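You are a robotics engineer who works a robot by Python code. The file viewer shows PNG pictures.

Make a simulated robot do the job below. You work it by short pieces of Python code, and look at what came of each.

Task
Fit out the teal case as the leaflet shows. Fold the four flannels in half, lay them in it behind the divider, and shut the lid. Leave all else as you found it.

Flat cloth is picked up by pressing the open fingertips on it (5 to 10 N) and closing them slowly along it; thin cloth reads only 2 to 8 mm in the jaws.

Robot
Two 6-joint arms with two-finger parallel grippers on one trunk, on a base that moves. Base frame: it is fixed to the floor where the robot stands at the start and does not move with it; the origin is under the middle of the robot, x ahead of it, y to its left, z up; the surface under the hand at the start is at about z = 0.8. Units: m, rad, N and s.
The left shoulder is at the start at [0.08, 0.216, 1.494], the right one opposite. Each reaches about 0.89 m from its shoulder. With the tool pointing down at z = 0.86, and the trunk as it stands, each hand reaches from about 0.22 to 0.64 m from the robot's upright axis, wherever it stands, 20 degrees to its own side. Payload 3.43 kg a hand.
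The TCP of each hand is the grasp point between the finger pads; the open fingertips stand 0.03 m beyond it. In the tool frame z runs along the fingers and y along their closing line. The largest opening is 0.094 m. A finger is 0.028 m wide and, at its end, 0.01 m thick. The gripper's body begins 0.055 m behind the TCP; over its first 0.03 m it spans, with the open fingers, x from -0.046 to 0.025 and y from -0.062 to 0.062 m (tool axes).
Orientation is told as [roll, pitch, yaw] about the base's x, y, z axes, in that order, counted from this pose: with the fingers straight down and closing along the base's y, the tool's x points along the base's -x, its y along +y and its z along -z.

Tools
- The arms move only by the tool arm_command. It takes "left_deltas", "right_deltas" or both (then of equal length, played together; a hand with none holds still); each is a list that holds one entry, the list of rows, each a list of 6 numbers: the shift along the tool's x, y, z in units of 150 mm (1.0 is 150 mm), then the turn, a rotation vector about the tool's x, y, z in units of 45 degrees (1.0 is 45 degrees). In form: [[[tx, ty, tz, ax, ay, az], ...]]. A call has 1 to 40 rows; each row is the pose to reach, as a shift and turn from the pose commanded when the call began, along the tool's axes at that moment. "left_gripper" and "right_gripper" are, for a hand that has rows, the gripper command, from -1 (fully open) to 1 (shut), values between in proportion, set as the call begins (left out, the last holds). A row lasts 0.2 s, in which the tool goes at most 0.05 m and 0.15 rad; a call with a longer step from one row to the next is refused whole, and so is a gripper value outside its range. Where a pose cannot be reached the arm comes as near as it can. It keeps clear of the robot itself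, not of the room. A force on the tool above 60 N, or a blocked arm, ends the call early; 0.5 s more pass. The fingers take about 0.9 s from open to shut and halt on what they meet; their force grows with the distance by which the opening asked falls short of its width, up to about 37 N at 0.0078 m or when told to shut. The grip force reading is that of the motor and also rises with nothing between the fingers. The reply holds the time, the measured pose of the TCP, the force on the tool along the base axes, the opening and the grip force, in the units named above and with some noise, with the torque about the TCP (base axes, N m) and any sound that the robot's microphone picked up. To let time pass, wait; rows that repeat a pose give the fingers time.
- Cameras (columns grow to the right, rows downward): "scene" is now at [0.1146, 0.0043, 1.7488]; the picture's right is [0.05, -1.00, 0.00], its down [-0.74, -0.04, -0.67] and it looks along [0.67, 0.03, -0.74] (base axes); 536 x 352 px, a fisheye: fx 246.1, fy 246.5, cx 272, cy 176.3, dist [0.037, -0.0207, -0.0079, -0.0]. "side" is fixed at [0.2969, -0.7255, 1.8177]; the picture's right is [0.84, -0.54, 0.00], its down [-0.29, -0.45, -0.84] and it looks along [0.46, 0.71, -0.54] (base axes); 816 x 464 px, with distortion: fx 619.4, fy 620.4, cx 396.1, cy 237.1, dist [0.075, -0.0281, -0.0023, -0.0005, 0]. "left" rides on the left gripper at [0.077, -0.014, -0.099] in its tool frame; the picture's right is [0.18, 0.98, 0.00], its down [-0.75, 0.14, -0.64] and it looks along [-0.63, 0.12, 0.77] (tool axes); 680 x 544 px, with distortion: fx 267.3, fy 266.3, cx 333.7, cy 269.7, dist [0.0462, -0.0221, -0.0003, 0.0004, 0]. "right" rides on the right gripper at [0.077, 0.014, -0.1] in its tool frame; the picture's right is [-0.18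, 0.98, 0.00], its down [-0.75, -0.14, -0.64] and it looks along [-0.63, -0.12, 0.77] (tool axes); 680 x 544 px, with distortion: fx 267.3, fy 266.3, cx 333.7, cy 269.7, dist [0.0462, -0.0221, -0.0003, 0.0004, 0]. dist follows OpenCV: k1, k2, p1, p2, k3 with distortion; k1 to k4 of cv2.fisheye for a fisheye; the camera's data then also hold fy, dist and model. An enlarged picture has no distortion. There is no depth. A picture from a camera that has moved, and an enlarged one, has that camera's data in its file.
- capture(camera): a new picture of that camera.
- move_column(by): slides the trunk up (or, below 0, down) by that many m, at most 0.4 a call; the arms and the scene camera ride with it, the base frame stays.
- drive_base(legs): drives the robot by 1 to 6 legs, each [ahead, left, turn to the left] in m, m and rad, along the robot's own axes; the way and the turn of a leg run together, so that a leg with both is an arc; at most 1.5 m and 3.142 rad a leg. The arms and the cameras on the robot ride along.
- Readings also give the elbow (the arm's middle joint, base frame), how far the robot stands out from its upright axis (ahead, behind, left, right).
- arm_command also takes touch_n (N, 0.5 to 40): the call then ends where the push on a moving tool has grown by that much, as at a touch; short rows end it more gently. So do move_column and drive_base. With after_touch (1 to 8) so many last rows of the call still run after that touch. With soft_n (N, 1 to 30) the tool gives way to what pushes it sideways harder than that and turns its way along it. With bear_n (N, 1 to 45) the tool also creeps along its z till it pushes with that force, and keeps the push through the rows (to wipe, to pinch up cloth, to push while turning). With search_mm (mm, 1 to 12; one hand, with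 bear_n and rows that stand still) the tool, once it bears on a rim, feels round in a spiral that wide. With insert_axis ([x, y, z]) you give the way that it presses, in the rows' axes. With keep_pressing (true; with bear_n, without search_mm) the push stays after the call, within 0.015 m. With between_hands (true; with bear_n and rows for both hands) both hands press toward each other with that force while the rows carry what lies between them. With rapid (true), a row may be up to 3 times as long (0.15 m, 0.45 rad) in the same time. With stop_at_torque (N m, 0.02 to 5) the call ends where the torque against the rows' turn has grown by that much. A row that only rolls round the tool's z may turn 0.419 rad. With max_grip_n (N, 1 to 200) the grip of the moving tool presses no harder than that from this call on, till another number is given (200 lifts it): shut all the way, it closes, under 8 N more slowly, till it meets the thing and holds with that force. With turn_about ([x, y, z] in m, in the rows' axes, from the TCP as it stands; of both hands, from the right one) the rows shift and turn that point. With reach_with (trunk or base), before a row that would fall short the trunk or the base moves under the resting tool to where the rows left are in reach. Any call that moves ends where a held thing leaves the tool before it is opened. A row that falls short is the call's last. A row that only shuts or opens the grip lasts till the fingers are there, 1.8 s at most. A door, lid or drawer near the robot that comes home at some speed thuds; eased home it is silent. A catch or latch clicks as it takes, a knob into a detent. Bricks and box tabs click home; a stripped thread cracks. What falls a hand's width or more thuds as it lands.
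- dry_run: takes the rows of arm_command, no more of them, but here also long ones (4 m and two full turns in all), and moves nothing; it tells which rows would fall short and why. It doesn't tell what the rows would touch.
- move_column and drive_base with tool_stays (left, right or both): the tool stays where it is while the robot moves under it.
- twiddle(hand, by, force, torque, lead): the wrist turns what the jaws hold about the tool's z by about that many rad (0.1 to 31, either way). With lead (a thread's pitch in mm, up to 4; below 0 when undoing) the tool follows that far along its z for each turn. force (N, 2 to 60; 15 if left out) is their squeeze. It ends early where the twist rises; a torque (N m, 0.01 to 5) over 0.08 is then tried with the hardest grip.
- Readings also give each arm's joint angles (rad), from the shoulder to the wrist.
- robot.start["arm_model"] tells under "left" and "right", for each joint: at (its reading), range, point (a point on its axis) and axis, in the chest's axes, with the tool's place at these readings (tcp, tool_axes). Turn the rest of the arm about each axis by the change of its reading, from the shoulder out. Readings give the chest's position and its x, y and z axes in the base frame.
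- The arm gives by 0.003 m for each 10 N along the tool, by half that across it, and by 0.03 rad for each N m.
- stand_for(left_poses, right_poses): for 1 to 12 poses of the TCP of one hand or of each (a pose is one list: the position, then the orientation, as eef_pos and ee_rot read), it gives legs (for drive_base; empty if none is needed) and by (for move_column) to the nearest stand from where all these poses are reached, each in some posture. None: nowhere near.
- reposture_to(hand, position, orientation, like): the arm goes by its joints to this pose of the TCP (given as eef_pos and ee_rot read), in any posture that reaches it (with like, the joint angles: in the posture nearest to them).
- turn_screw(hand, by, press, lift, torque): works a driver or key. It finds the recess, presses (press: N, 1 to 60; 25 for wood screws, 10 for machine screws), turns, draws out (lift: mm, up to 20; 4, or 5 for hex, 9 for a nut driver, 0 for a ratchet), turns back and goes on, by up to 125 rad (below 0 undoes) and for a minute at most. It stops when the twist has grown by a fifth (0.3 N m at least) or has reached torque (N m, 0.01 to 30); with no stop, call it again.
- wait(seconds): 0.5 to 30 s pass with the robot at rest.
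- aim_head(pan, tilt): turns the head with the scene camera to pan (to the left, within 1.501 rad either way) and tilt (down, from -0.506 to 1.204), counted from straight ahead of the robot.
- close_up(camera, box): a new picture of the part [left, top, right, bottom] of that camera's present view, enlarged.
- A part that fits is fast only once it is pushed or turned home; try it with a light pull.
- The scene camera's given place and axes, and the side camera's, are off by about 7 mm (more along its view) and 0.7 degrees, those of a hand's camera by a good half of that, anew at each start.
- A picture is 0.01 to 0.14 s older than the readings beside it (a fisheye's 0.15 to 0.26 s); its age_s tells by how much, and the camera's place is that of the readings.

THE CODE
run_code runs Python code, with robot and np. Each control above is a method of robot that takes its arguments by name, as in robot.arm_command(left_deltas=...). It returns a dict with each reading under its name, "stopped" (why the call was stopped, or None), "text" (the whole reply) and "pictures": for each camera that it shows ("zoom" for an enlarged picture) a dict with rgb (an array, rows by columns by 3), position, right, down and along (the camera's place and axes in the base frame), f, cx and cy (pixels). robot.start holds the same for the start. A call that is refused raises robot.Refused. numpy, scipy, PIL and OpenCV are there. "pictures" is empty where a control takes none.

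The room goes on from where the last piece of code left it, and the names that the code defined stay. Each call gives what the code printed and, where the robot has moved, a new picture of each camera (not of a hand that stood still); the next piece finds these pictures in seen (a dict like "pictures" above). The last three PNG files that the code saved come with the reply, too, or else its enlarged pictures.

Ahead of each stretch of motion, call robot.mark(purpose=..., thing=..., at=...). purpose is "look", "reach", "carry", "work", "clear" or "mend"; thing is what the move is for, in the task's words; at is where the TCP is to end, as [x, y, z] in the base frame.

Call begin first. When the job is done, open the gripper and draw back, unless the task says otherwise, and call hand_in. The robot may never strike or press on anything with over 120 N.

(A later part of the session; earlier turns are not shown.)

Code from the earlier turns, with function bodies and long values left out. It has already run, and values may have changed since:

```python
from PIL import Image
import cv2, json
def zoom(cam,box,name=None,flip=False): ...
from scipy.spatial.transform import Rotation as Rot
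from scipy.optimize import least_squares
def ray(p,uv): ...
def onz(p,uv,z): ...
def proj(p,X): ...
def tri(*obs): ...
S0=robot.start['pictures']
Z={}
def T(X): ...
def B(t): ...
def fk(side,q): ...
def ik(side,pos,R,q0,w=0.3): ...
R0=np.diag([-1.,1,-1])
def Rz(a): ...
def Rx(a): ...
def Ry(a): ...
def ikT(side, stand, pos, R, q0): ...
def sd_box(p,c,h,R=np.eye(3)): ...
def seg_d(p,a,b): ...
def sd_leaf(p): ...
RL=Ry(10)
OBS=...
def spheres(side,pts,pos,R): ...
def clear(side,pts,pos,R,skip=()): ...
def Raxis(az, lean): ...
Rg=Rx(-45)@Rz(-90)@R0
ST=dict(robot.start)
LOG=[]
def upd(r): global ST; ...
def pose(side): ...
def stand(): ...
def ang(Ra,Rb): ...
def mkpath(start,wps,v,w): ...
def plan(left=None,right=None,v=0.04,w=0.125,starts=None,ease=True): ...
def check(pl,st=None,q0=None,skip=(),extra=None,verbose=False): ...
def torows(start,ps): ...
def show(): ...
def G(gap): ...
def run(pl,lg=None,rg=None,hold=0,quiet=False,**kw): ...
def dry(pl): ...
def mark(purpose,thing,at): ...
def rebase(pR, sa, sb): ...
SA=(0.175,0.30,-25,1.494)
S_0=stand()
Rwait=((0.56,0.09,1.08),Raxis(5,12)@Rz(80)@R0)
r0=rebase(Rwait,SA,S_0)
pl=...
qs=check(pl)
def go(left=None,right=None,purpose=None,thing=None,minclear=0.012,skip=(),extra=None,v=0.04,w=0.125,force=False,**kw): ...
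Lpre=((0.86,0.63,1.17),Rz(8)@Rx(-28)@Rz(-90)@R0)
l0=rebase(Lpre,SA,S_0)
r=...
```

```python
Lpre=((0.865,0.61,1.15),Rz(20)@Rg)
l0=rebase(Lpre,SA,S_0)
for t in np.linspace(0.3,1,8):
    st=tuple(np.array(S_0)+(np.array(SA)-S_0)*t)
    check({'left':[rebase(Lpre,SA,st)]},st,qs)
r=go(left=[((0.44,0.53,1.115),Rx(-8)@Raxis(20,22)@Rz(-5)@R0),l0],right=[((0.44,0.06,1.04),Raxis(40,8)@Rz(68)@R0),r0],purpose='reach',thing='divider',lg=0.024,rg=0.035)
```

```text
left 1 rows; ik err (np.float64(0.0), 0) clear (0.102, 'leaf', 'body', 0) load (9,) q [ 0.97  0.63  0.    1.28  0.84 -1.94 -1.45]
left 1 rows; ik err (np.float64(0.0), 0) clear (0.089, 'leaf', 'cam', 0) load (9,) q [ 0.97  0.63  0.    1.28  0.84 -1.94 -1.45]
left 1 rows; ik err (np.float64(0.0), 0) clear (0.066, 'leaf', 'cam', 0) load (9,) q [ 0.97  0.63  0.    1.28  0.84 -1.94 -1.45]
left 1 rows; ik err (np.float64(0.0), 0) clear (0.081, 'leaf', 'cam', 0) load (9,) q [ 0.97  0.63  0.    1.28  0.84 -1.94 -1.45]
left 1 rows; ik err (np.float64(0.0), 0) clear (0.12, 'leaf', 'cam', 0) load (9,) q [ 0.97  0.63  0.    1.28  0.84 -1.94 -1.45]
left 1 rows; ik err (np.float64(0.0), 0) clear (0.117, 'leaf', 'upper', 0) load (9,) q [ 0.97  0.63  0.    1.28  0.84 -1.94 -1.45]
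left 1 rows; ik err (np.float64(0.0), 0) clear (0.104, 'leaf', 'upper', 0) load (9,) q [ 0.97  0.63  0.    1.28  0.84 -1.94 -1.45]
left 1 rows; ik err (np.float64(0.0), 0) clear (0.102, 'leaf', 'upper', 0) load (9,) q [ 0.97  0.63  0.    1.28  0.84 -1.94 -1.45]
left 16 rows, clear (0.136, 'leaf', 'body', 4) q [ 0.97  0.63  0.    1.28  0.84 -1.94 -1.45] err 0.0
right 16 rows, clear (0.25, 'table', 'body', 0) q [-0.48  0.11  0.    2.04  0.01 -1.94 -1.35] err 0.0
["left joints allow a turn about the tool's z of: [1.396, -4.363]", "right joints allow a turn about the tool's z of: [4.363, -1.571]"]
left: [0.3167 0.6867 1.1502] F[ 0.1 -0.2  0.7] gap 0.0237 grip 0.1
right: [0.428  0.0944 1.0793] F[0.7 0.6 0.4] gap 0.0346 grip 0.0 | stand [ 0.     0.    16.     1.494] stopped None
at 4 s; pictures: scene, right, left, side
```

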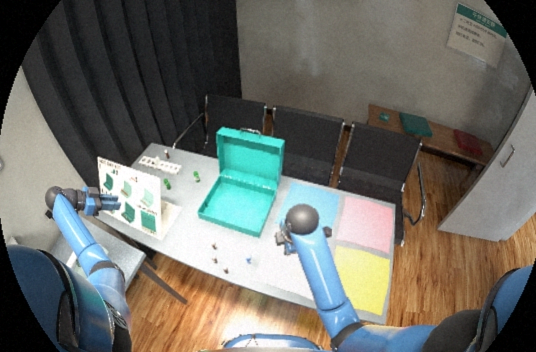

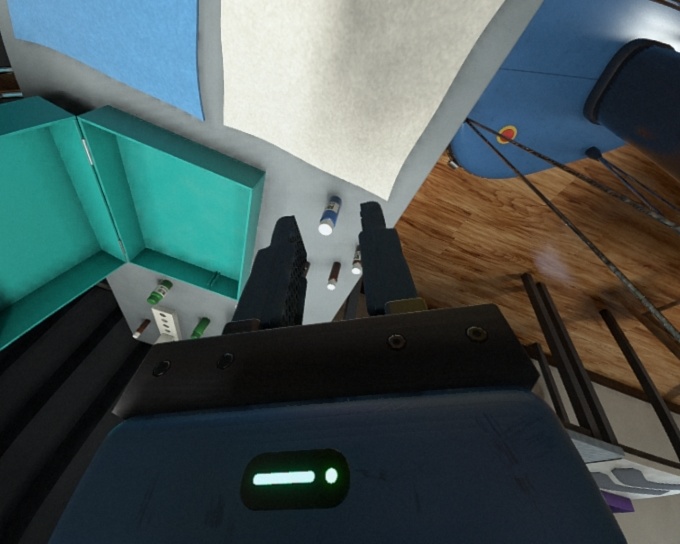

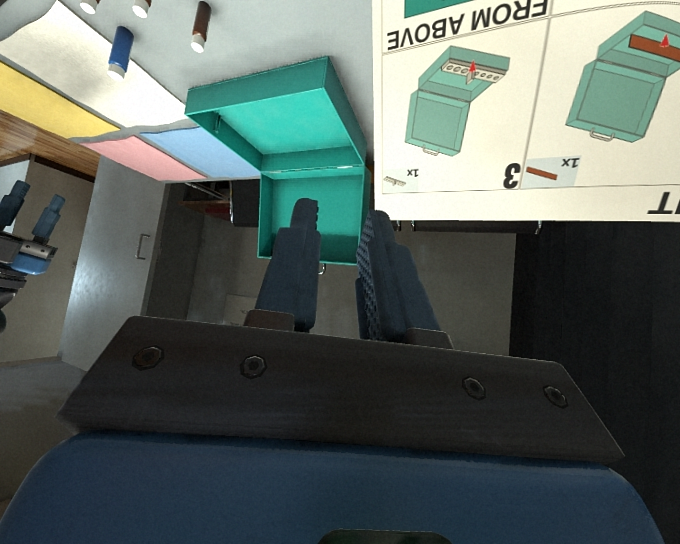

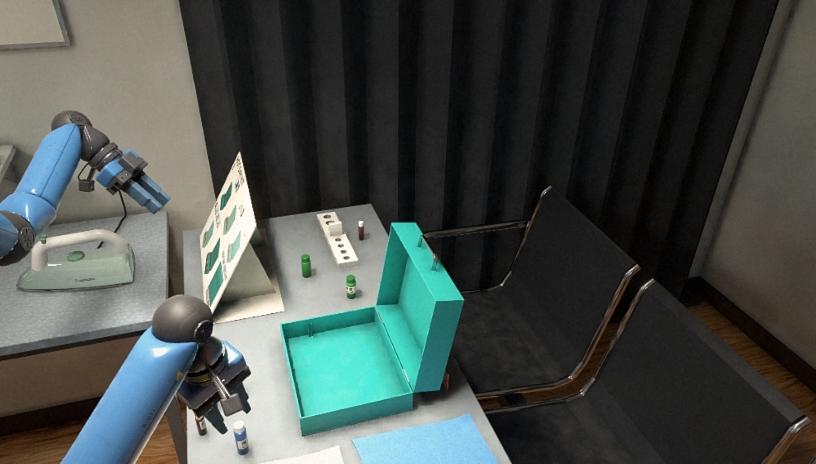

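```python
S1=seen
Z['l_leaf']=zoom('left',[380,0,680,215],'a.png',True)
Z['r_col']=zoom('right',[430,0,680,260],'b.png')
Z['sc_leg']=zoom('scene',[90,225,330,352],'c.png')
r1=S1['right']
X,e=tri((Z['sc_base'],(193,333)),(r1,(468,121)));print('rod foot',X,e)
# planes through each camera and the rod
def plane(p,a,b):
    o,d1=ray(p,a);_,d2=ray(p,b);n=np.cross(d1,d2);return n/np.linalg.norm(n),o
for ra,sb in [((680,338),(203,365)),((680,338),(179,363)),((680,234),(203,365)),((680,234),(179,363))]:
    n1,o1=plane(r1,(468,121),ra);n2,o2=plane(Z['sc_base'],(193,333),sb)
    print([np.linalg.solve(np.array([n1,n2,[0,0,1]]),[n1@o1,n2@o2,z]) for z in (0.3,0.8)])
for uv in [(586,112),(625,45),(680,50),(600,153)]: print(uv,[onz(r1,uv,z) for z in (0.25,0.3)])
for uv in [(526,274),(543,284),(603,310),(533,344)]: print(uv,T(onz(r1,uv,0)))
print(T(onz(S1['scene'],(186,302),0)))
```

```text
rod foot [0.2348 0.0949 0.4003] [0.013, 0.013]
[array([0.2205, 0.0989, 0.3   ]), array([0.1857, 0.0672, 0.8   ])]
[array([0.0192, 0.2195, 0.3   ]), array([0.066 , 0.1389, 0.8   ])]
[array([0.2263, 0.1019, 0.3   ]), array([0.1349, 0.0413, 0.8   ])]
[array([0.3869, 0.0518, 0.3   ]), array([ 0.5939, -0.1018,  0.8   ])]
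(586, 112) [array([-0.0896,  0.0667,  0.25  ]), array([-0.0616,  0.0569,  0.3   ])]
(625, 45) [array([-0.0834, -0.0765,  0.25  ]), array([-0.0558, -0.0786,  0.3   ])]
(680, 50) [array([-0.2081, -0.0894,  0.25  ]), array([-0.1737, -0.0908,  0.3   ])]
(600, 153) [array([-0.1916,  0.1605,  0.25  ]), array([-0.1581,  0.1455,  0.3   ])]
(526, 274) [-0.6662  0.6994  0.    ]
(543, 284) [-0.787   0.7149  0.    ]
(603, 310) [-1.178   0.7176  0.    ]
(533, 344) [-1.1791  1.1624  0.    ]
[0.2626 0.7374 0.    ]
at 4 s; pictures: a.png, b.png, c.png
```

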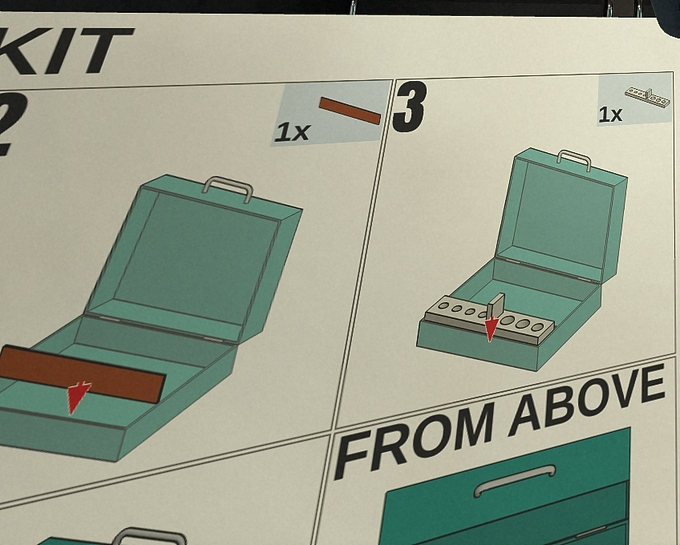

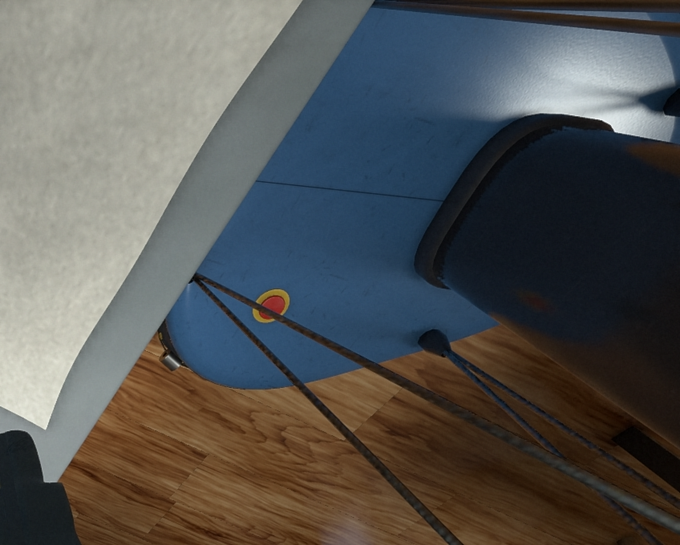

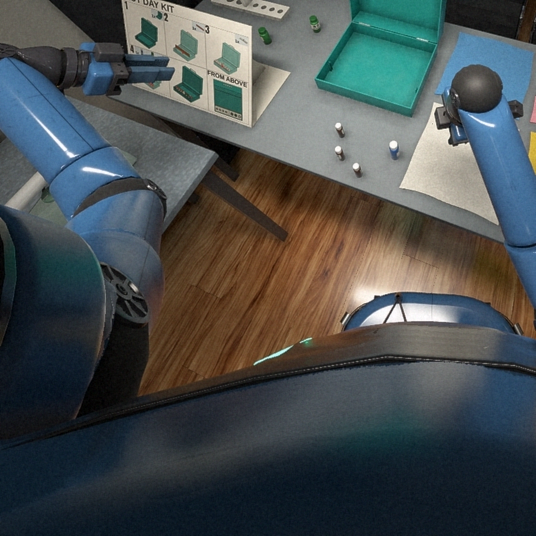

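```python
Z['rod1']=zoom('right',[450,100,550,180],'a.png')
Z['rod2']=zoom('right',[560,180,680,350],'b.png')
Z['rod3']=zoom('scene',[215,315,305,352],'c.png')
for uv in [(468,121),(574,228),(680,338),(574,176),(680,234)]:
    o,d=ray(r1,uv);print(uv,o,d)
for uv in [(193,333),(203,365),(179,363)]: print(ray(Z['sc_base'],uv))
print(ST['stands out'])
```

```text
(468, 121) [ 0.4248 -0.1149  1.1694] [-0.2391  0.2421 -0.9403]
(574, 228) [ 0.4248 -0.1149  1.1694] [-0.5574  0.4101 -0.7219]
(680, 338) [ 0.4248 -0.1149  1.1694] [-0.7376  0.4907 -0.4639]
(574, 176) [ 0.4248 -0.1149  1.1694] [-0.5175  0.3035 -0.8   ]
(680, 234) [ 0.4248 -0.1149  1.1694] [-0.7003  0.331  -0.6325]
(array([0.1146, 0.0043, 1.7488]), array([ 0.093 ,  0.0753, -0.9928]))
(array([0.1146, 0.0043, 1.7488]), array([ 0.0485,  0.0528, -0.9974]))
(array([0.1146, 0.0043, 1.7488]), array([ 0.049 ,  0.0955, -0.9942]))
[0.53, 0.33, 0.74, 0.31]
at 4 s; pictures: a.png, b.png, c.png
```

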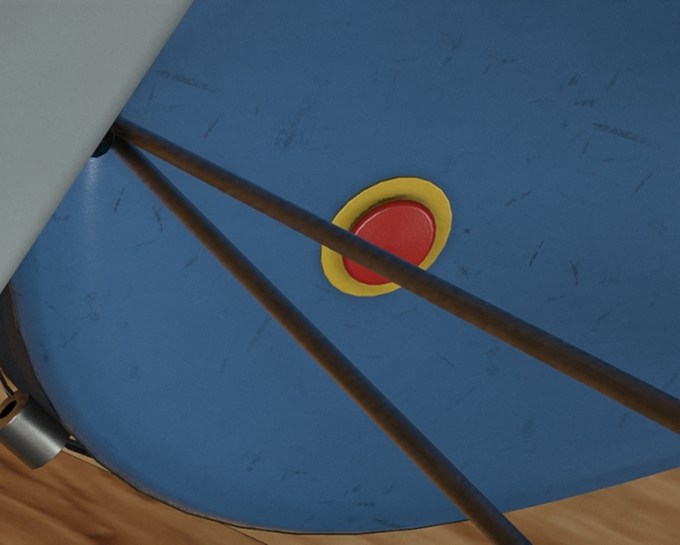

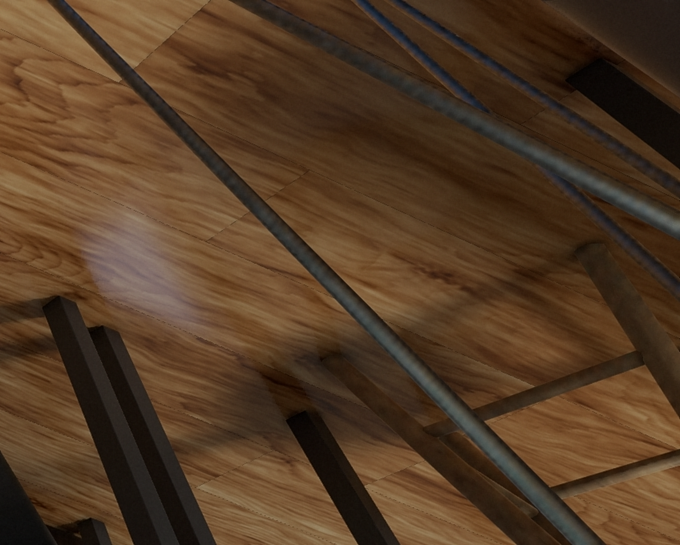

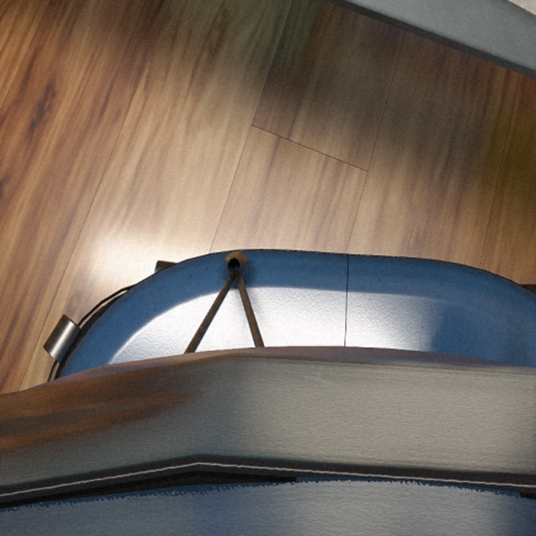

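```python
def legto(tgt):
    st=stand();d=Rz(-st[2])@np.array([tgt[0]-st[0],tgt[1]-st[1],0]);t=np.radians(tgt[2]-st[2])
    v=Rz(-np.degrees(t)/2)@d/np.sinc(t/2/np.pi);return [float(v[0]),float(v[1]),float(t)]
def drive(tgt,purpose,thing,side='left',**kw):
    st=stand();at=rebase(pose(side),st,tuple(tgt[:3])+(st[3],))[0];mark(purpose,thing,at)
    r=upd(robot.drive_base(legs=[legto(tgt)],**kw));LOG.append(r['text']);show();return r
def column(h,purpose,thing,side='left',**kw):
    by=float(h-stand()[3]);mark(purpose,thing,pose(side)[0]+[0,0,0 if kw.get('tool_stays') in (side,'both') else by])
    r=upd(robot.move_column(by=by,**kw));LOG.append(r['text']);show();return r
SA=(0.16,0.315,-29,1.494);st0=stand();pL=pose('left');leg=legto(SA);print(leg)
for t in np.linspace(.3,1,8):
    a=leg[2]*t;d=Rz(st0[2]+np.degrees(a)/2)@np.array([leg[0],leg[1],0])*t*np.sinc(a/2/np.pi)
    st=(st0[0]+d[0],st0[1]+d[1],st0[2]+np.degrees(a),st0[3]);x=rebase(pL,st0,st);print(x[0].round(3),end=' ');check({'left':[x]},st)
r=drive(SA,'reach','divider');print(r['text'])
```

```text
[0.12648430174481587, 0.3396188494795781, -0.7853981633974483]
[0.489 0.7   1.15 ] left 1 rows; ik err (np.float64(0.0), 0) clear (0.108, 'leaf', 'body', 0) load (9,) q [ 0.98  0.63  0.    1.29  0.84 -1.94 -1.45]
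[0.547 0.696 1.15 ] left 1 rows; ik err (np.float64(0.0), 0) clear (0.101, 'leaf', 'cam', 0) load (9,) q [ 0.98  0.63  0.    1.29  0.84 -1.94 -1.45]
[0.604 0.687 1.15 ] left 1 rows; ik err (np.float64(0.0), 0) clear (0.069, 'leaf', 'cam', 0) load (9,) q [ 0.98  0.63  0.    1.29  0.84 -1.94 -1.45]
[0.66  0.673 1.15 ] left 1 rows; ik err (np.float64(0.0), 0) clear (0.074, 'leaf', 'cam', 0) load (9,) q [ 0.98  0.63  0.    1.29  0.84 -1.94 -1.45]
[0.715 0.655 1.15 ] left 1 rows; ik err (np.float64(0.0), 0) clear (0.112, 'leaf', 'cam', 0) load (9,) q [ 0.98  0.63  0.    1.29  0.84 -1.94 -1.45]
[0.769 0.633 1.15 ] left 1 rows; ik err (np.float64(0.0), 0) clear (0.12, 'leaf', 'upper', 0) load (9,) q [ 0.98  0.63  0.    1.29  0.84 -1.94 -1.45]
[0.82  0.607 1.15 ] left 1 rows; ik err (np.float64(0.0), 0) clear (0.105, 'leaf', 'upper', 0) load (9,) q [ 0.98  0.63  0.    1.29  0.84 -1.94 -1.45]
[0.869 0.577 1.15 ] left 1 rows; ik err (np.float64(0.0), 0) clear (0.106, 'leaf', 'upper', 0) load (9,) q [ 0.98  0.63  0.    1.29  0.84 -1.94 -1.45]
left: [0.8614 0.5915 1.1489] F[-1.1  0.3  1. ] gap 0.0237 grip 0.0
right: [0.5327 0.0867 1.0797] F[-0.3 -0.1 -0.5] gap 0.0346 grip 0.0 | stand [  0.159   0.315 -27.711   1.494] stopped None
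time_s: 6.8
left_eef_pos: [0.9911, 0.3311, 1.1489]
left_ee_rot: [0.0, -0.787, -1.543]
left_force: [-1.0, 0.6, 1.0]
left_wrist_torque: [-0.05, -0.19, 0.2]
left_finger_gap: 0.0237
left_gripper_force: 0.0
left_joint angles: [0.976, 0.628, 0.0, 1.288, 0.843, -1.941, -1.445]
left_elbow: [0.681, 0.41, 1.222]
right_eef_pos: [0.536, -0.0635, 1.0797]
right_ee_rot: [-0.202, -0.051, 1.075]
right_force: [-0.3, 0.0, -0.5]
right_wrist_torque: [0.03, -0.03, 0.0]
right_finger_gap: 0.0346
right_gripper_force: 0.0
right_joint angles: [-0.482, 0.106, 0.0, 2.044, 0.007, -1.941, -1.347]
right_elbow: [0.219, 0.026, 1.137]
trunk travel left (down, up): [-0.825, 0.015]
robot x, y, heading: [0.2357, 0.2559, -0.767]
stands out: [0.53, 0.37, 0.74, 0.37]
chest position: [0.2391, 0.2587, 1.4937]
chest axes: [[0.7228, -0.691, -0.0007], [0.691, 0.7228, -0.0012], [0.0013, 0.0003, 1.0]]
head pan, tilt: [0.051, 0.836]
at 7 s; pictures: scene, right, left, side
```

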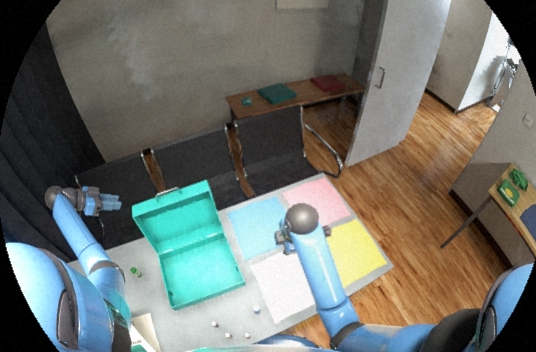

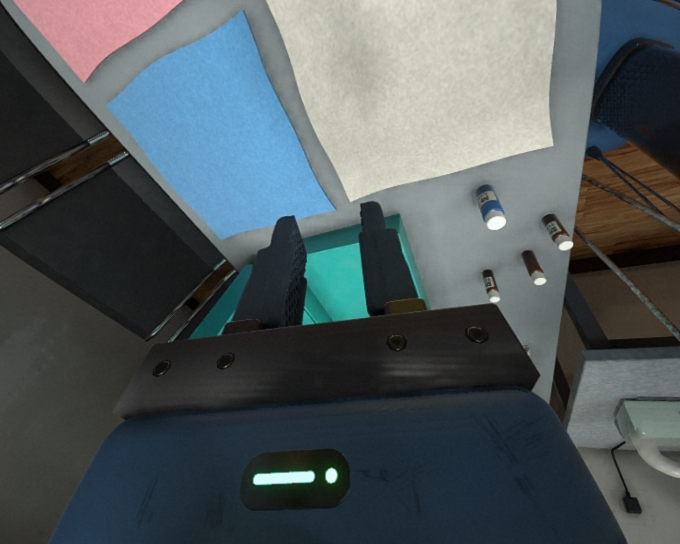

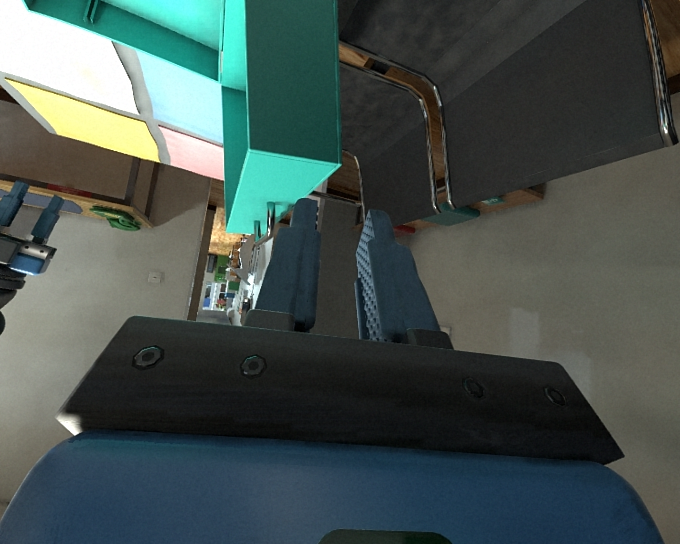

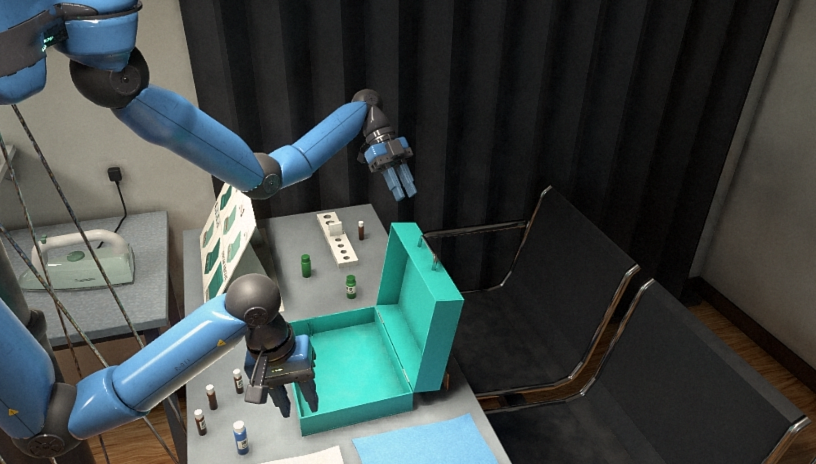

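```python
S2=seen
st=stand()
for h in (1.37,1.35):
    for n,pos in [('pre',(0.868,0.61,0.925)),('div',(0.868,0.545,0.852)),('up',(0.868,0.545,0.90)),('back',(0.90,0.545,0.93))]:
        q,e,pts=ikT('left',st[:3]+(h,),pos,Rg,ST['left_joint angles']);print(h,n,round(e,4),q.round(2),clear('left',pts,pos,Rg)[:2])
r=go(left=[((0.868,0.615,1.075),Rg)],purpose='reach',thing='divider')
if r: column(1.36,'reach','divider')
```

```text
1.37 pre 0.0 [ 0.97  0.91  0.    0.43  0.69 -1.74 -2.08] [(0.07, 'leaf', 'upper'), (0.075, 'lid', 'body')]
1.37 div 0.0065 [ 0.87  0.9   0.    0.22  0.71 -1.49 -2.16] [(0.01, 'lid', 'body'), (0.033, 'table', 'cam')]
1.37 up 0.0 [ 0.87  0.75  0.    0.66  0.72 -1.73 -1.96] [(0.01, 'lid', 'body'), (0.044, 'leaf', 'upper')]
1.37 back 0.0 [ 0.85  0.91  0.    0.44  0.72 -1.67 -1.98] [(0.01, 'lid', 'body'), (0.09, 'leaf', 'upper')]
1.35 pre 0.0 [ 0.97  0.86  0.    0.6   0.7  -1.83 -2.01] [(0.038, 'leaf', 'upper'), (0.075, 'lid', 'body')]
1.35 div 0.0 [ 0.87  0.84  0.    0.4   0.71 -1.59 -2.08] [(0.01, 'lid', 'body'), (0.033, 'table', 'cam')]
1.35 up 0.0 [ 0.87  0.73  0.    0.78  0.73 -1.79 -1.9 ] [(0.01, 'lid', 'body'), (0.03, 'leaf', 'upper')]
1.35 back 0.0 [ 0.85  0.87  0.    0.61  0.73 -1.76 -1.91] [(0.01, 'lid', 'body'), (0.063, 'leaf', 'upper')]
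left 4 rows, clear (0.099, 'lid', 'body', 3) q [ 0.98  0.87  0.    0.61  0.7  -1.84 -2.  ] err 0.0
["left joints allow a turn about the tool's z of: [0.873, -4.887]"]
left: [0.8668 0.6143 1.076 ] F[-0.8 -0.2  2. ] gap 0.0237 grip 0.2
right: [0.5318 0.0858 1.0799] F[ 0.1 -0.2  0. ] gap 0.0346 grip 0.0 | stand [  0.157   0.313 -27.716   1.494] stopped None
left: [0.8669 0.6138 0.9424] F[-0.7  0.3  2.5] gap 0.0237 grip 0.0
right: [0.5315 0.086  0.9468] F[0.7 0.1 0.1] gap 0.0346 grip 0.1 | stand [  0.157   0.314 -27.716   1.36 ] stopped None
at 10 s; pictures: scene, right, left, side
```

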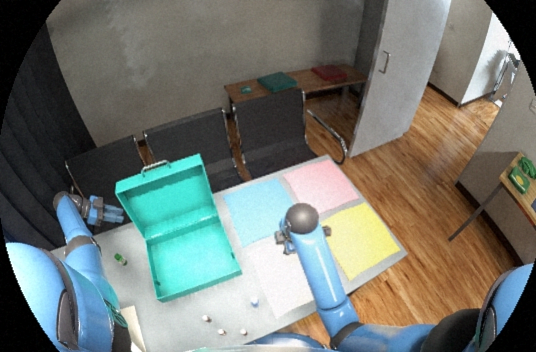

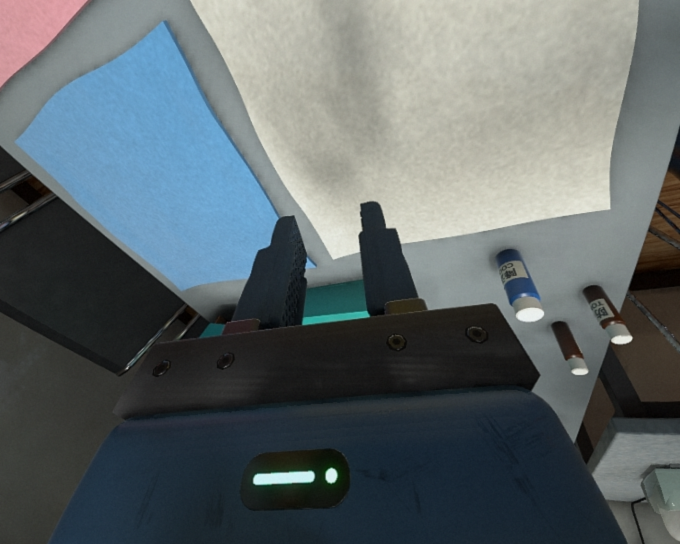

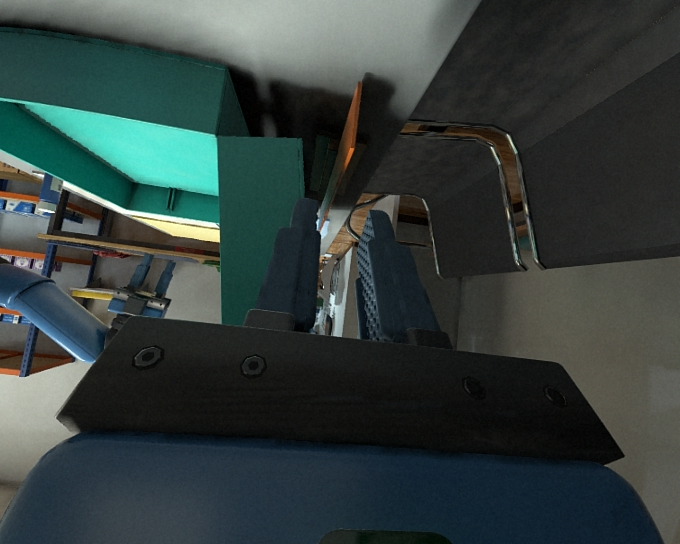

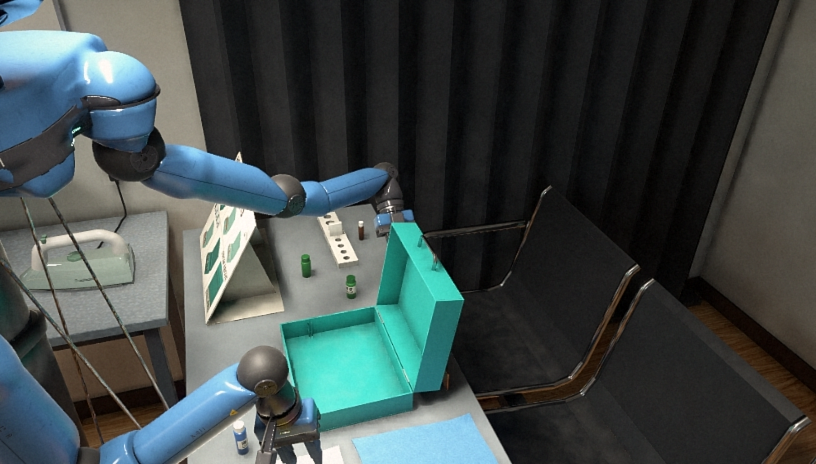

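```python
S3=seen
Z['l_div']=zoom('left',[200,50,420,230],'a.png')
Z['l_div2']=zoom('left',[300,70,390,230],'b.png')
Z['sc3_case']=zoom('scene',[105,145,265,345],'c.png')
print({a:b for a,b in S3['left'].items() if a!='rgb'})
```

```text
{'position': array([1.0217, 0.4744, 0.9577]), 'right': array([ 0.9813, -0.1473, -0.1239]), 'down': array([ 0.1076, -0.1141,  0.9877]), 'along': array([-0.1596, -0.9825, -0.0962]), 'f': 267.3, 'cx': 333.7, 'cy': 269.7, 'fy': 266.3, 'dist': array([ 0.0462, -0.0221, -0.0003,  0.0004,  0.    ]), 'model': 'radial', 'age_s': 0.056}
at 10 s; pictures: a.png, b.png, c.png
```

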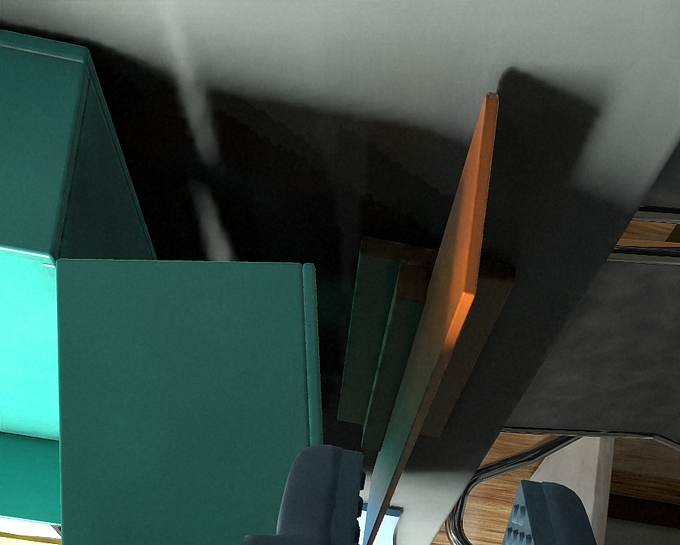

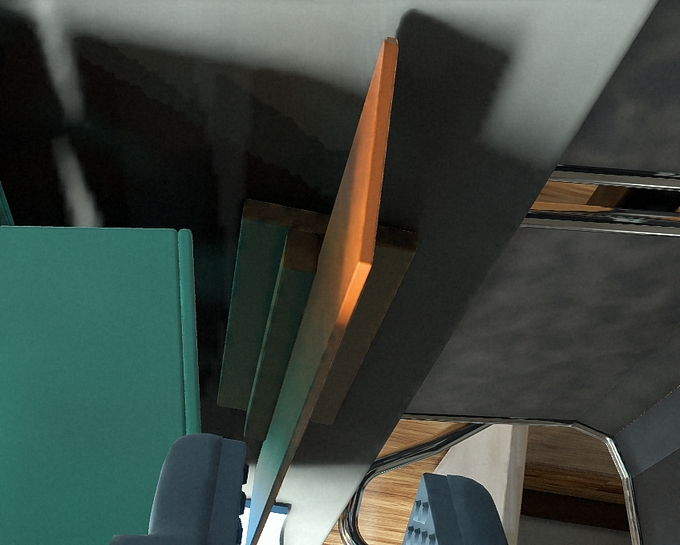

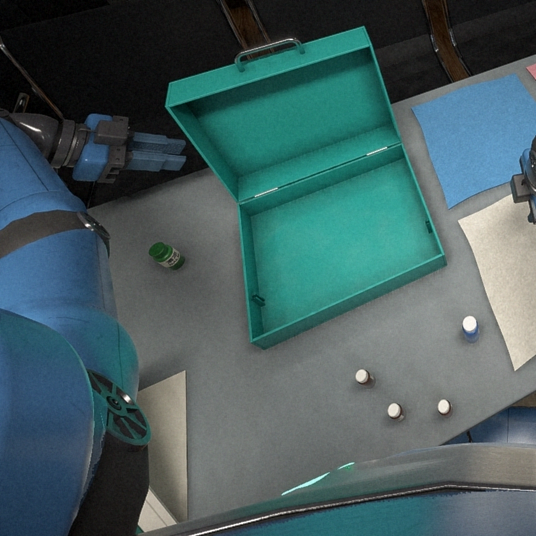

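```python
def zat(cam,X,half,name=None,pic=None):
    u,v=proj((pic or seen)[cam],B(X))[0];H,W=seen[cam]['rgb'].shape[:2]
    hw=half*max(1,W/H) if cam!='scene' else half
    return zoom(cam,[int(max(0,u-hw)),int(max(0,v-half)),int(min(W,u+hw)),int(min(H,v+half))],name)
Z['r3_caps']=zoom('right',[490,240,650,390],'a.png')
Z['sc3_front']=zoom('scene',[145,250,275,345],'b.png')
Z['sd3_case']=zoom('side',[270,290,430,445],'c.png')
```

```text
at 10 s; pictures: a.png, b.png, c.png
```

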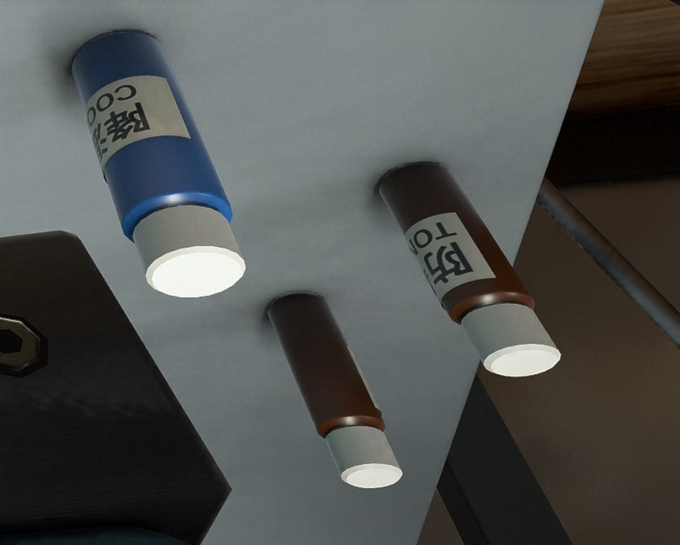

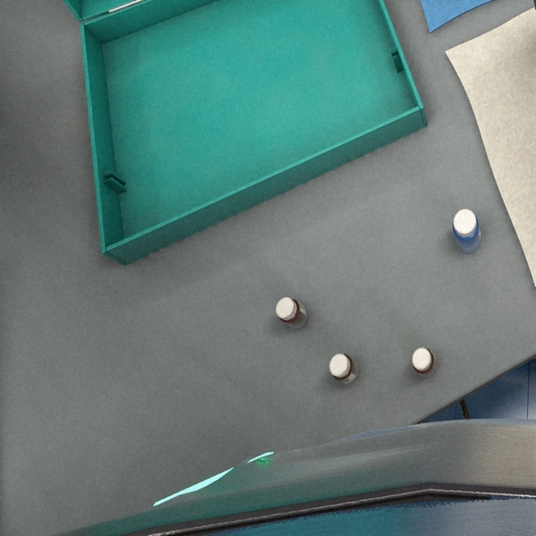

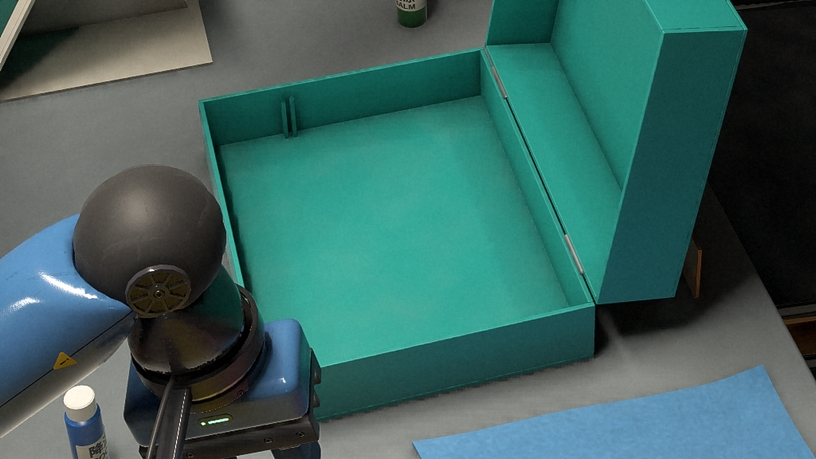

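```python
from PIL import ImageDraw
def crops(items,name,half=14,k=8,cols=5):
    # items: (label,picture,(u,v)); tiles centred on (u,v) with a cross there
    n=len(items);w=2*half*k;sheet=Image.new('RGB',(w*min(cols,n),w*((n+cols-1)//cols)))
    for i,(lab,p,(u,v)) in enumerate(items):
        M=np.array([[k,0,w/2-k*u],[0,k,w/2-k*v]],float)
        t=Image.fromarray(cv2.warpAffine(p['rgb'],M,(w,w),flags=cv2.INTER_CUBIC));d=ImageDraw.Draw(t)
        for a in (-1,1):
            d.line([(w/2+a*4,w/2),(w/2+a*12,w/2)],fill='red');d.line([(w/2,w/2+a*4),(w/2,w/2+a*12)],fill='red')
        d.text((3,3),lab,fill='yellow');sheet.paste(t,(w*(i%cols),w*(i//cols)))
    sheet.save(name)
it=[('S0l v1',S0['left'],(320.5,83.5)),('S0r blue',S0['right'],(562.5,230)),('S1r blue',S1['right'],(325,229.5)),('S1r v1',S1['right'],(331,287.5)),('S2r blue',S2['right'],(496,223)),
('S2r v1',S2['right'],(495,299.5)),('S2r v2',S2['right'],(540.5,281.5)),('S2r v3',S2['right'],(565.5,245.5)),('S2sd v1',S2['side'],(237,371.5)),('S2sd v2',S2['side'],(210,387.5)),
('S2sd v3',S2['side'],(199,412)),('S2sd blue',S2['side'],(239,424.5)),('S1r FR',S1['right'],(250,187)),('S1r BR',S1['right'],(78,116)),('S1r FL',S1['right'],(237,297)),
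('S1r BL',S1['right'],(128,261)),('S1l FR',S1['left'],(186,116)),('S1l FL',S1['left'],(325,86)),('S2l LidFL',S2['left'],(248,151)),('S2l LidBL',S2['left'],(341,164))]
crops(it,'a.png')
```

```text
at 10 s; pictures: a.png
```

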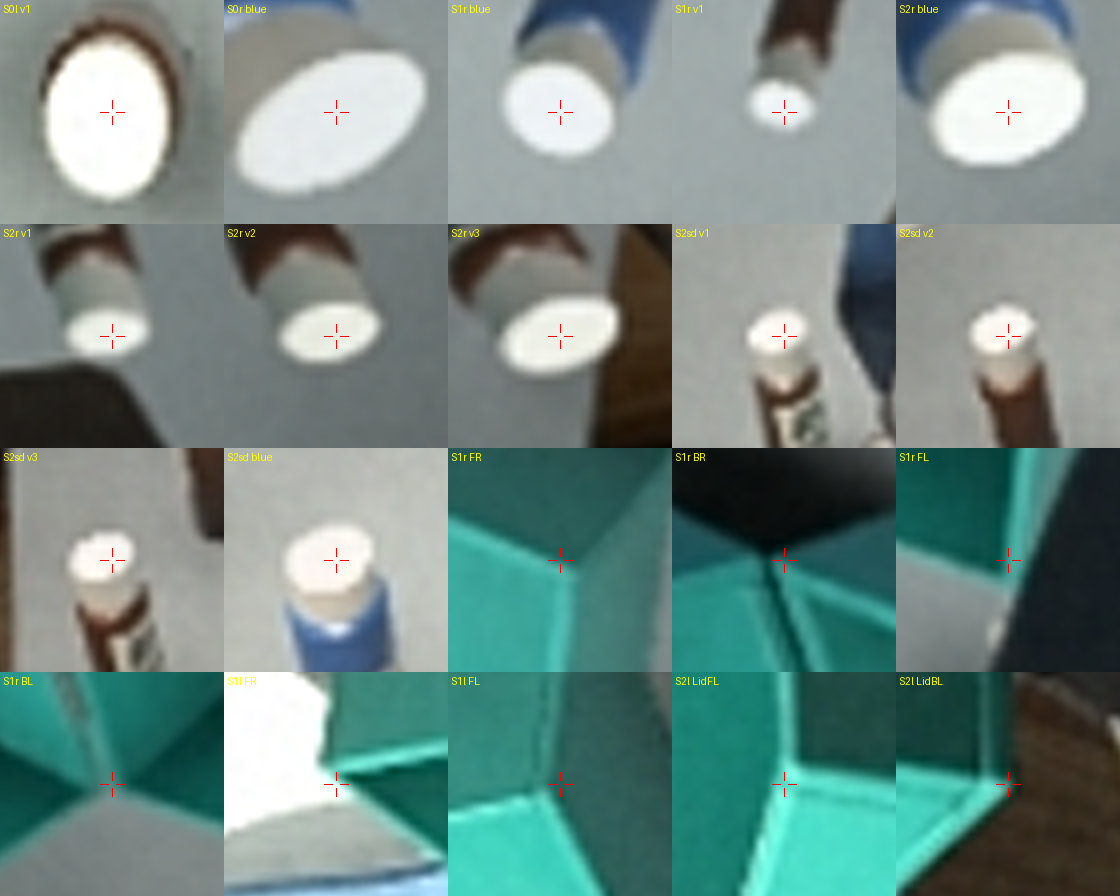

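```python
OB=[]  # (camera, stand id, picture, name, uv, sigma px)
def add(cam,sid,p,sig=None,**k):
    for n,uv in k.items(): OB.append((cam,sid,{a:b for a,b in p.items() if a!='rgb'},n,uv,sig or (0.5 if 'dist' in p else 1.3)))
add('left',0,S0['left'],v1=(320.0,84.0));add('right',0,S0['right'],blue=(561.9,231.2))
add('right',0,S1['right'],blue=(324.75,229.1),v1=(330.6,286.75),FR=(252.4,188.5),BR=(76.5,115.5),FL=(238.4,301.0),BL=(128.4,261.4))
add('right',1,S2['right'],blue=(495.9,222.75),v1=(494.25,299.1),v2=(539.75,281.1),v3=(565.4,245.4))
add('side',1,S2['side'],v1=(236.1,370.75),v2=(209.25,386.6),v3=(197.75,411.5),blue=(238.1,424.1))
add('left',0,S1['left'],FR=(184.25,114.0),FL=(323.4,86.6));add('left',1,S2['left'],LidFL=(248,148.6),LidBL=(341.5,163.6))
add('right',1,Z['r3_caps'],blue=(196,271),v2=(372,476),v3=(522,360))
add('scene',1,Z['sc3_front'],blue=(464,222),v1=(286,308),v2=(339,365),v3=(422,359),FL=(102,251),FR=(424,107),FLb=(124,264),BL=(80,20))
add('side',1,Z['sd3_case'],FL=(198,100),BL=(485,46),BR=(594,303),BRb=(594,358),LidFR=(663,33),LidBR=(747,29))
add('left',1,Z['l_div'],sig=2.5,BL=(54,257),BLb=(88,47),LidLowL=(316,263))
add('scene',1,Z['sc3_case'],LidFL=(165,107),LidBL=(169,83),LidFR=(371,46),LidBR=(363,26),BR=(403,143))
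add('scene',0,Z['sc_near'],v1=(145,185),v2=(144,261),v3=(202,316),blue=(323,246))
add('scene',0,Z['sc_case'],FR=(330,473),FL=(80,398),BR=(400,307),BL=(177,247),FRb=(333,497),LidFR=(414,139),LidBR=(432,113),LidFL=(160,81),LidBL=(184,58))
add('side',1,Z['sd_case'],FR=(263,406),FRb=(266,441),LidFL=(440,25),LidBL=(487,25))
add('left',0,Z['l_case'],FR=(82,55),FL=(600,286),BL=(454,497),FRb=(136,37))
CAMS=['scene','side','left','right'];SIG={'scene':(.005,.008),'side':(.005,.008),'left':(.003,.005),'right':(.003,.005)}
def corr(p,m,b=None):
    A=np.array([p['right'],p['down'],p['along']]).T;u_,_,vt=np.linalg.svd(A);A=u_@vt
    A2=A@Rot.from_rotvec(m[3:]).as_matrix();o=p['position']+A@m[:3]
    if b is not None:
        M=Rz(np.degrees(b[2]));c=B([.6,.3,0]);A2=M@A2;o=M@(o-c)+c+[b[0],b[1],0]
    return {**p,'position':o,'right':A2[:,0],'down':A2[:,1],'along':A2[:,2]}
def casepts(c):
    u0,v0,yaw,W,D,H,zt,la,LT=c;M=Rz(np.degrees(yaw));o=np.array([u0,v0,zt]);L=Ry(np.degrees(la));h=np.array([D,0,H]);d={}
    for n,sv in (('L',1),('R',-1)):
        y=np.array([0,sv*W/2,0])
        for k,x in {'F'+n:[0,0,H],'B'+n:[D,0,H],'F'+n+'b':[0,0,0],'B'+n+'b':[D,0,0],'LidF'+n:h+L@[0,0,D],'LidB'+n:h+L@[LT,0,D],'LidLow'+n:h+L@[LT,0,0]}.items(): d[k]=o+M@(np.array(x)+y)
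    return d
CAL={'m':np.zeros((4,6)),'c':np.array([.548,.391,0,.3,.236,.05,.807,.175,.058]),'b':{},'P':{}}
def BA(ref,verbose=True):
    cp=casepts(CAL['c']);free=sorted({o[3] for o in OB}-set(cp));sids=sorted({o[1] for o in OB}-{ref})
    for n in free:
        if n not in CAL['P']: CAL['P'][n]=T(tri(*[(o[2],o[4]) for o in OB if o[3]==n])[0])
    x0=np.r_[CAL['m'].ravel(),CAL['c'],np.zeros(3*len(sids)),np.array([CAL['P'][n] for n in free]).ravel()]
    rays=[]
    for o in OB:
        p=o[2];d=ray(p,o[4])[1];rays.append(np.array([d@p['right'],d@p['down'],d@p['along']]))
    def unpack(x):
        return x[:24].reshape(4,6),x[24:33],dict(zip(sids,x[33:33+3*len(sids)].reshape(-1,3))),dict(zip(free,x[33+3*len(sids):].reshape(-1,3)))
    def res(x,det=False):
        m,c,b,Pn=unpack(x);Pn={**Pn,**casepts(c)};out=[];cache={}
        for o,dc in zip(OB,rays):
            key=(o[0],o[1],tuple(o[2]['position']),tuple(o[2]['along']))
            if key not in cache:
                p=corr(o[2],m[CAMS.index(o[0])],None if o[0]=='side' else b.get(o[1]));cache[key]=(p['position'],np.array([p['right'],p['down'],p['along']]))
            pos,A=cache[key];w=A@(B(Pn[o[3]])-pos);dist=np.linalg.norm(w)
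            sg=np.hypot(o[5]/o[2]['f']*dc[2]**(0 if o[2].get('model')=='fisheye' else 1.5)*dist,.0006)
            out.append((w-dc*dist)/(1 if det else sg))
        if det: return np.array(out)
        pr=[np.r_[m[i,:3]/SIG[k][0],m[i,3:]/SIG[k][1]] for i,k in enumerate(CAMS)]+[v/[.004,.004,.005] for v in b.values()]
        return np.r_[np.ravel(out),np.concatenate(pr)]
    sol=least_squares(res,x0,loss='soft_l1',f_scale=2,x_scale=.01,max_nfev=25)
    m,c,b,Pn=unpack(sol.x);CAL.update(m=m,c=c,b=b);CAL['P'].update(Pn)
    e=np.linalg.norm(res(sol.x,True),axis=1)
    if verbose:
        print('rms mm',1e3*np.sqrt((e**2).mean()),[(o[0],o[1],o[3],round(1e3*x,1)) for o,x in zip(OB,e) if x>.002])
        print('mount',m.round(4),'\nbase',b,'\ncase',c,'\nsd',np.sqrt(np.diag(np.linalg.pinv(sol.jac.T@sol.jac)))[24:33])
        for n in free: print(n,Pn[n])
def C(cam,p,sid=None): return corr(p,CAL['m'][CAMS.index(cam)],None if cam=='side' else CAL['b'].get(sid))
BA(1)
```

```text
rms mm 7.323109758672455 [('right', 0, 'v1', np.float64(58.9)), ('scene', 1, 'BL', np.float64(2.6)), ('scene', 1, 'LidFR', np.float64(2.9)), ('scene', 1, 'BR', np.float64(2.4))]
mount [[ 0.0004  0.0022 -0.004  -0.0118 -0.0007 -0.0033]
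 [ 0.0006  0.001  -0.003  -0.0004 -0.0023 -0.0064]
 [-0.0015 -0.0023  0.0105  0.0017 -0.0023  0.0008]
 [ 0.0002  0.0005 -0.0035 -0.0028 -0.0052  0.0028]] 
base {0: array([ 0.0018, -0.0003, -0.0033])} 
case [0.5459 0.3887 0.0055 0.2956 0.2342 0.0521 0.8014 0.1714 0.0591] 
sd [0.0006 0.0008 0.0027 0.0008 0.0005 0.0008 0.0013 0.0029 0.0006]
blue [0.4308 0.2415 0.8752]
v1 [0.4357 0.3994 0.8622]
v2 [0.3802 0.3693 0.8622]
v3 [0.3567 0.3084 0.8621]
at 10 s; pictures: none, as the robot has not moved
```

```python
OB[:]=[(o[0],o[1],o[2],'v2' if (o[0]=='right' and o[1]==0 and o[3]=='v1') else o[3],o[4],o[5]) for o in OB]
BA(1)
def onT(p,uv,ax,val):
    o,d=ray(p,uv);o=T(o);d=T(d);return o+d*(val-o[ax])/d[ax]
zt=CAL['c'][6];cp=casepts(CAL['c']);print({k:v.round(4) for k,v in cp.items()})
pl_=C('left',Z['l_div2']);ps_=C('side',Z['sd_div'])
for z in (zt+.004,zt+.006):
    b=onT(pl_,(391,38),2,z);print('left end bottom',b,'top',onT(pl_,(365,263),1,b[1]))
    b=onT(ps_,(380,322),2,z);print('right end bottom',b,'top',onT(ps_,(391,177),1,b[1]))
print('holder',onT(pl_,(246,199),2,zt),onT(pl_,(417,232),2,zt),onT(pl_,(218,402),2,zt+.005))
h=onT(pl_,(246,199),2,zt);print(onT(pl_,(243,217),1,h[1]),onT(pl_,(283,267),1,h[1]),onT(pl_,(315,272),1,h[1]))
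print('fingers',[onT(C('left',S3['left']),uv,1,pose('left')[0][1]-.03*.707+.014*.707) for uv in [(319,200),(369,211)]],pose('left')[0])
```

```text
rms mm 0.9902492929447961 [('scene', 1, 'BL', np.float64(2.8)), ('scene', 1, 'LidFR', np.float64(2.8)), ('scene', 1, 'BR', np.float64(2.2))]
mount [[ 0.0004  0.0029 -0.0044 -0.0105 -0.0005 -0.0031]
 [-0.      0.0006 -0.0028 -0.0004 -0.002  -0.0066]
 [-0.002  -0.0017  0.0107  0.0013 -0.0019  0.0017]
 [ 0.0012  0.0015 -0.0036 -0.0017 -0.0069  0.0018]] 
base {0: array([ 0.0012, -0.0003, -0.0031])} 
case [0.5457 0.3886 0.0053 0.2953 0.2343 0.0521 0.8021 0.1714 0.0591] 
sd [0.0006 0.0008 0.0027 0.0008 0.0005 0.0008 0.0013 0.0029 0.0006]
blue [0.4305 0.2415 0.8759]
v1 [0.4362 0.3995 0.8619]
v2 [0.3803 0.3693 0.8626]
v3 [0.3567 0.3083 0.8626]
{'FL': array([0.5449, 0.5363, 0.8542]), 'BL': array([0.7791, 0.5375, 0.8542]), 'FLb': array([0.5449, 0.5363, 0.8021]), 'BLb': array([0.7791, 0.5375, 0.8021]), 'LidFL': array([0.8191, 0.5377, 1.085 ]), 'LidBL': array([0.8773, 0.5381, 1.0749]), 'LidLowL': array([0.8374, 0.5378, 0.8441]), 'FR': array([0.5464, 0.241 , 0.8542]), 'BR': array([0.7807, 0.2422, 0.8542]), 'FRb': array([0.5464, 0.241 , 0.8021]), 'BRb': array([0.7807, 0.2422, 0.8021]), 'LidFR': array([0.8206, 0.2424, 1.085 ]), 'LidBR': array([0.8789, 0.2427, 1.0749]), 'LidLowR': array([0.839 , 0.2425, 0.8441])}
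left end bottom [0.8726 0.5545 0.8061] top [0.8729 0.5545 0.8542]
right end bottom [0.8685 0.2706 0.8061] top [0.8688 0.2706 0.8535]
left end bottom [0.8723 0.5568 0.8081] top [0.8726 0.5568 0.8555]
right end bottom [0.8678 0.2689 0.8081] top [0.868  0.2689 0.8554]
holder [0.8473 0.4856 0.8021] [0.8954 0.4857 0.8021] [0.8455 0.3519 0.8071]
[0.8472 0.4856 0.8073] [0.8597 0.4856 0.8193] [0.8686 0.4856 0.819 ]
fingers [array([0.8538, 0.6025, 0.9108]), array([0.8786, 0.6025, 0.9121])] [0.8669 0.6138 0.9424]
at 10 s; pictures: none, as the robot has not moved
```

```python
HINGE=np.array([.780,.390,.854])
OBS['lid']=lambda p:sd_box(p,HINGE+RL@np.array([.0295,0,.117]),np.array([.0295,.148,.117]),RL)
OBS['table']=lambda p:sd_box(p,np.array([.635,.395,.777]),np.array([.3,.735,.025]))
OBS['case']=lambda p:sd_box(p,np.array([.663,.389,.828]),np.array([.118,.148,.026]))
Rg2=Rz(-0.9)@Rg
r=go(left=[((0.8722,0.578,0.895),Rg2),((0.872,0.542,0.856),Rg2)],purpose='reach',thing='divider',v=0.02,lg=0.014,minclear=0.008,touch_n=10)
if r: Z['t']=zoom('left',[250,120,430,300],'a.png')
```

```text
left 7 rows, clear (0.011, 'lid', 'body', 6) q [ 0.87  0.92  0.    0.22  0.71 -1.51 -2.15] err 0.0051
left hand would fall short: row 5, 6, 7 (row 5: the arm is stretched; short by 0.01 m and 0.0 rad; the last pose is in reach with the trunk moved by -0.15 m; with reach_with the robot looks for a place from which the rows are in reach)
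NOT RUN
at 10 s; pictures: scene, side
```

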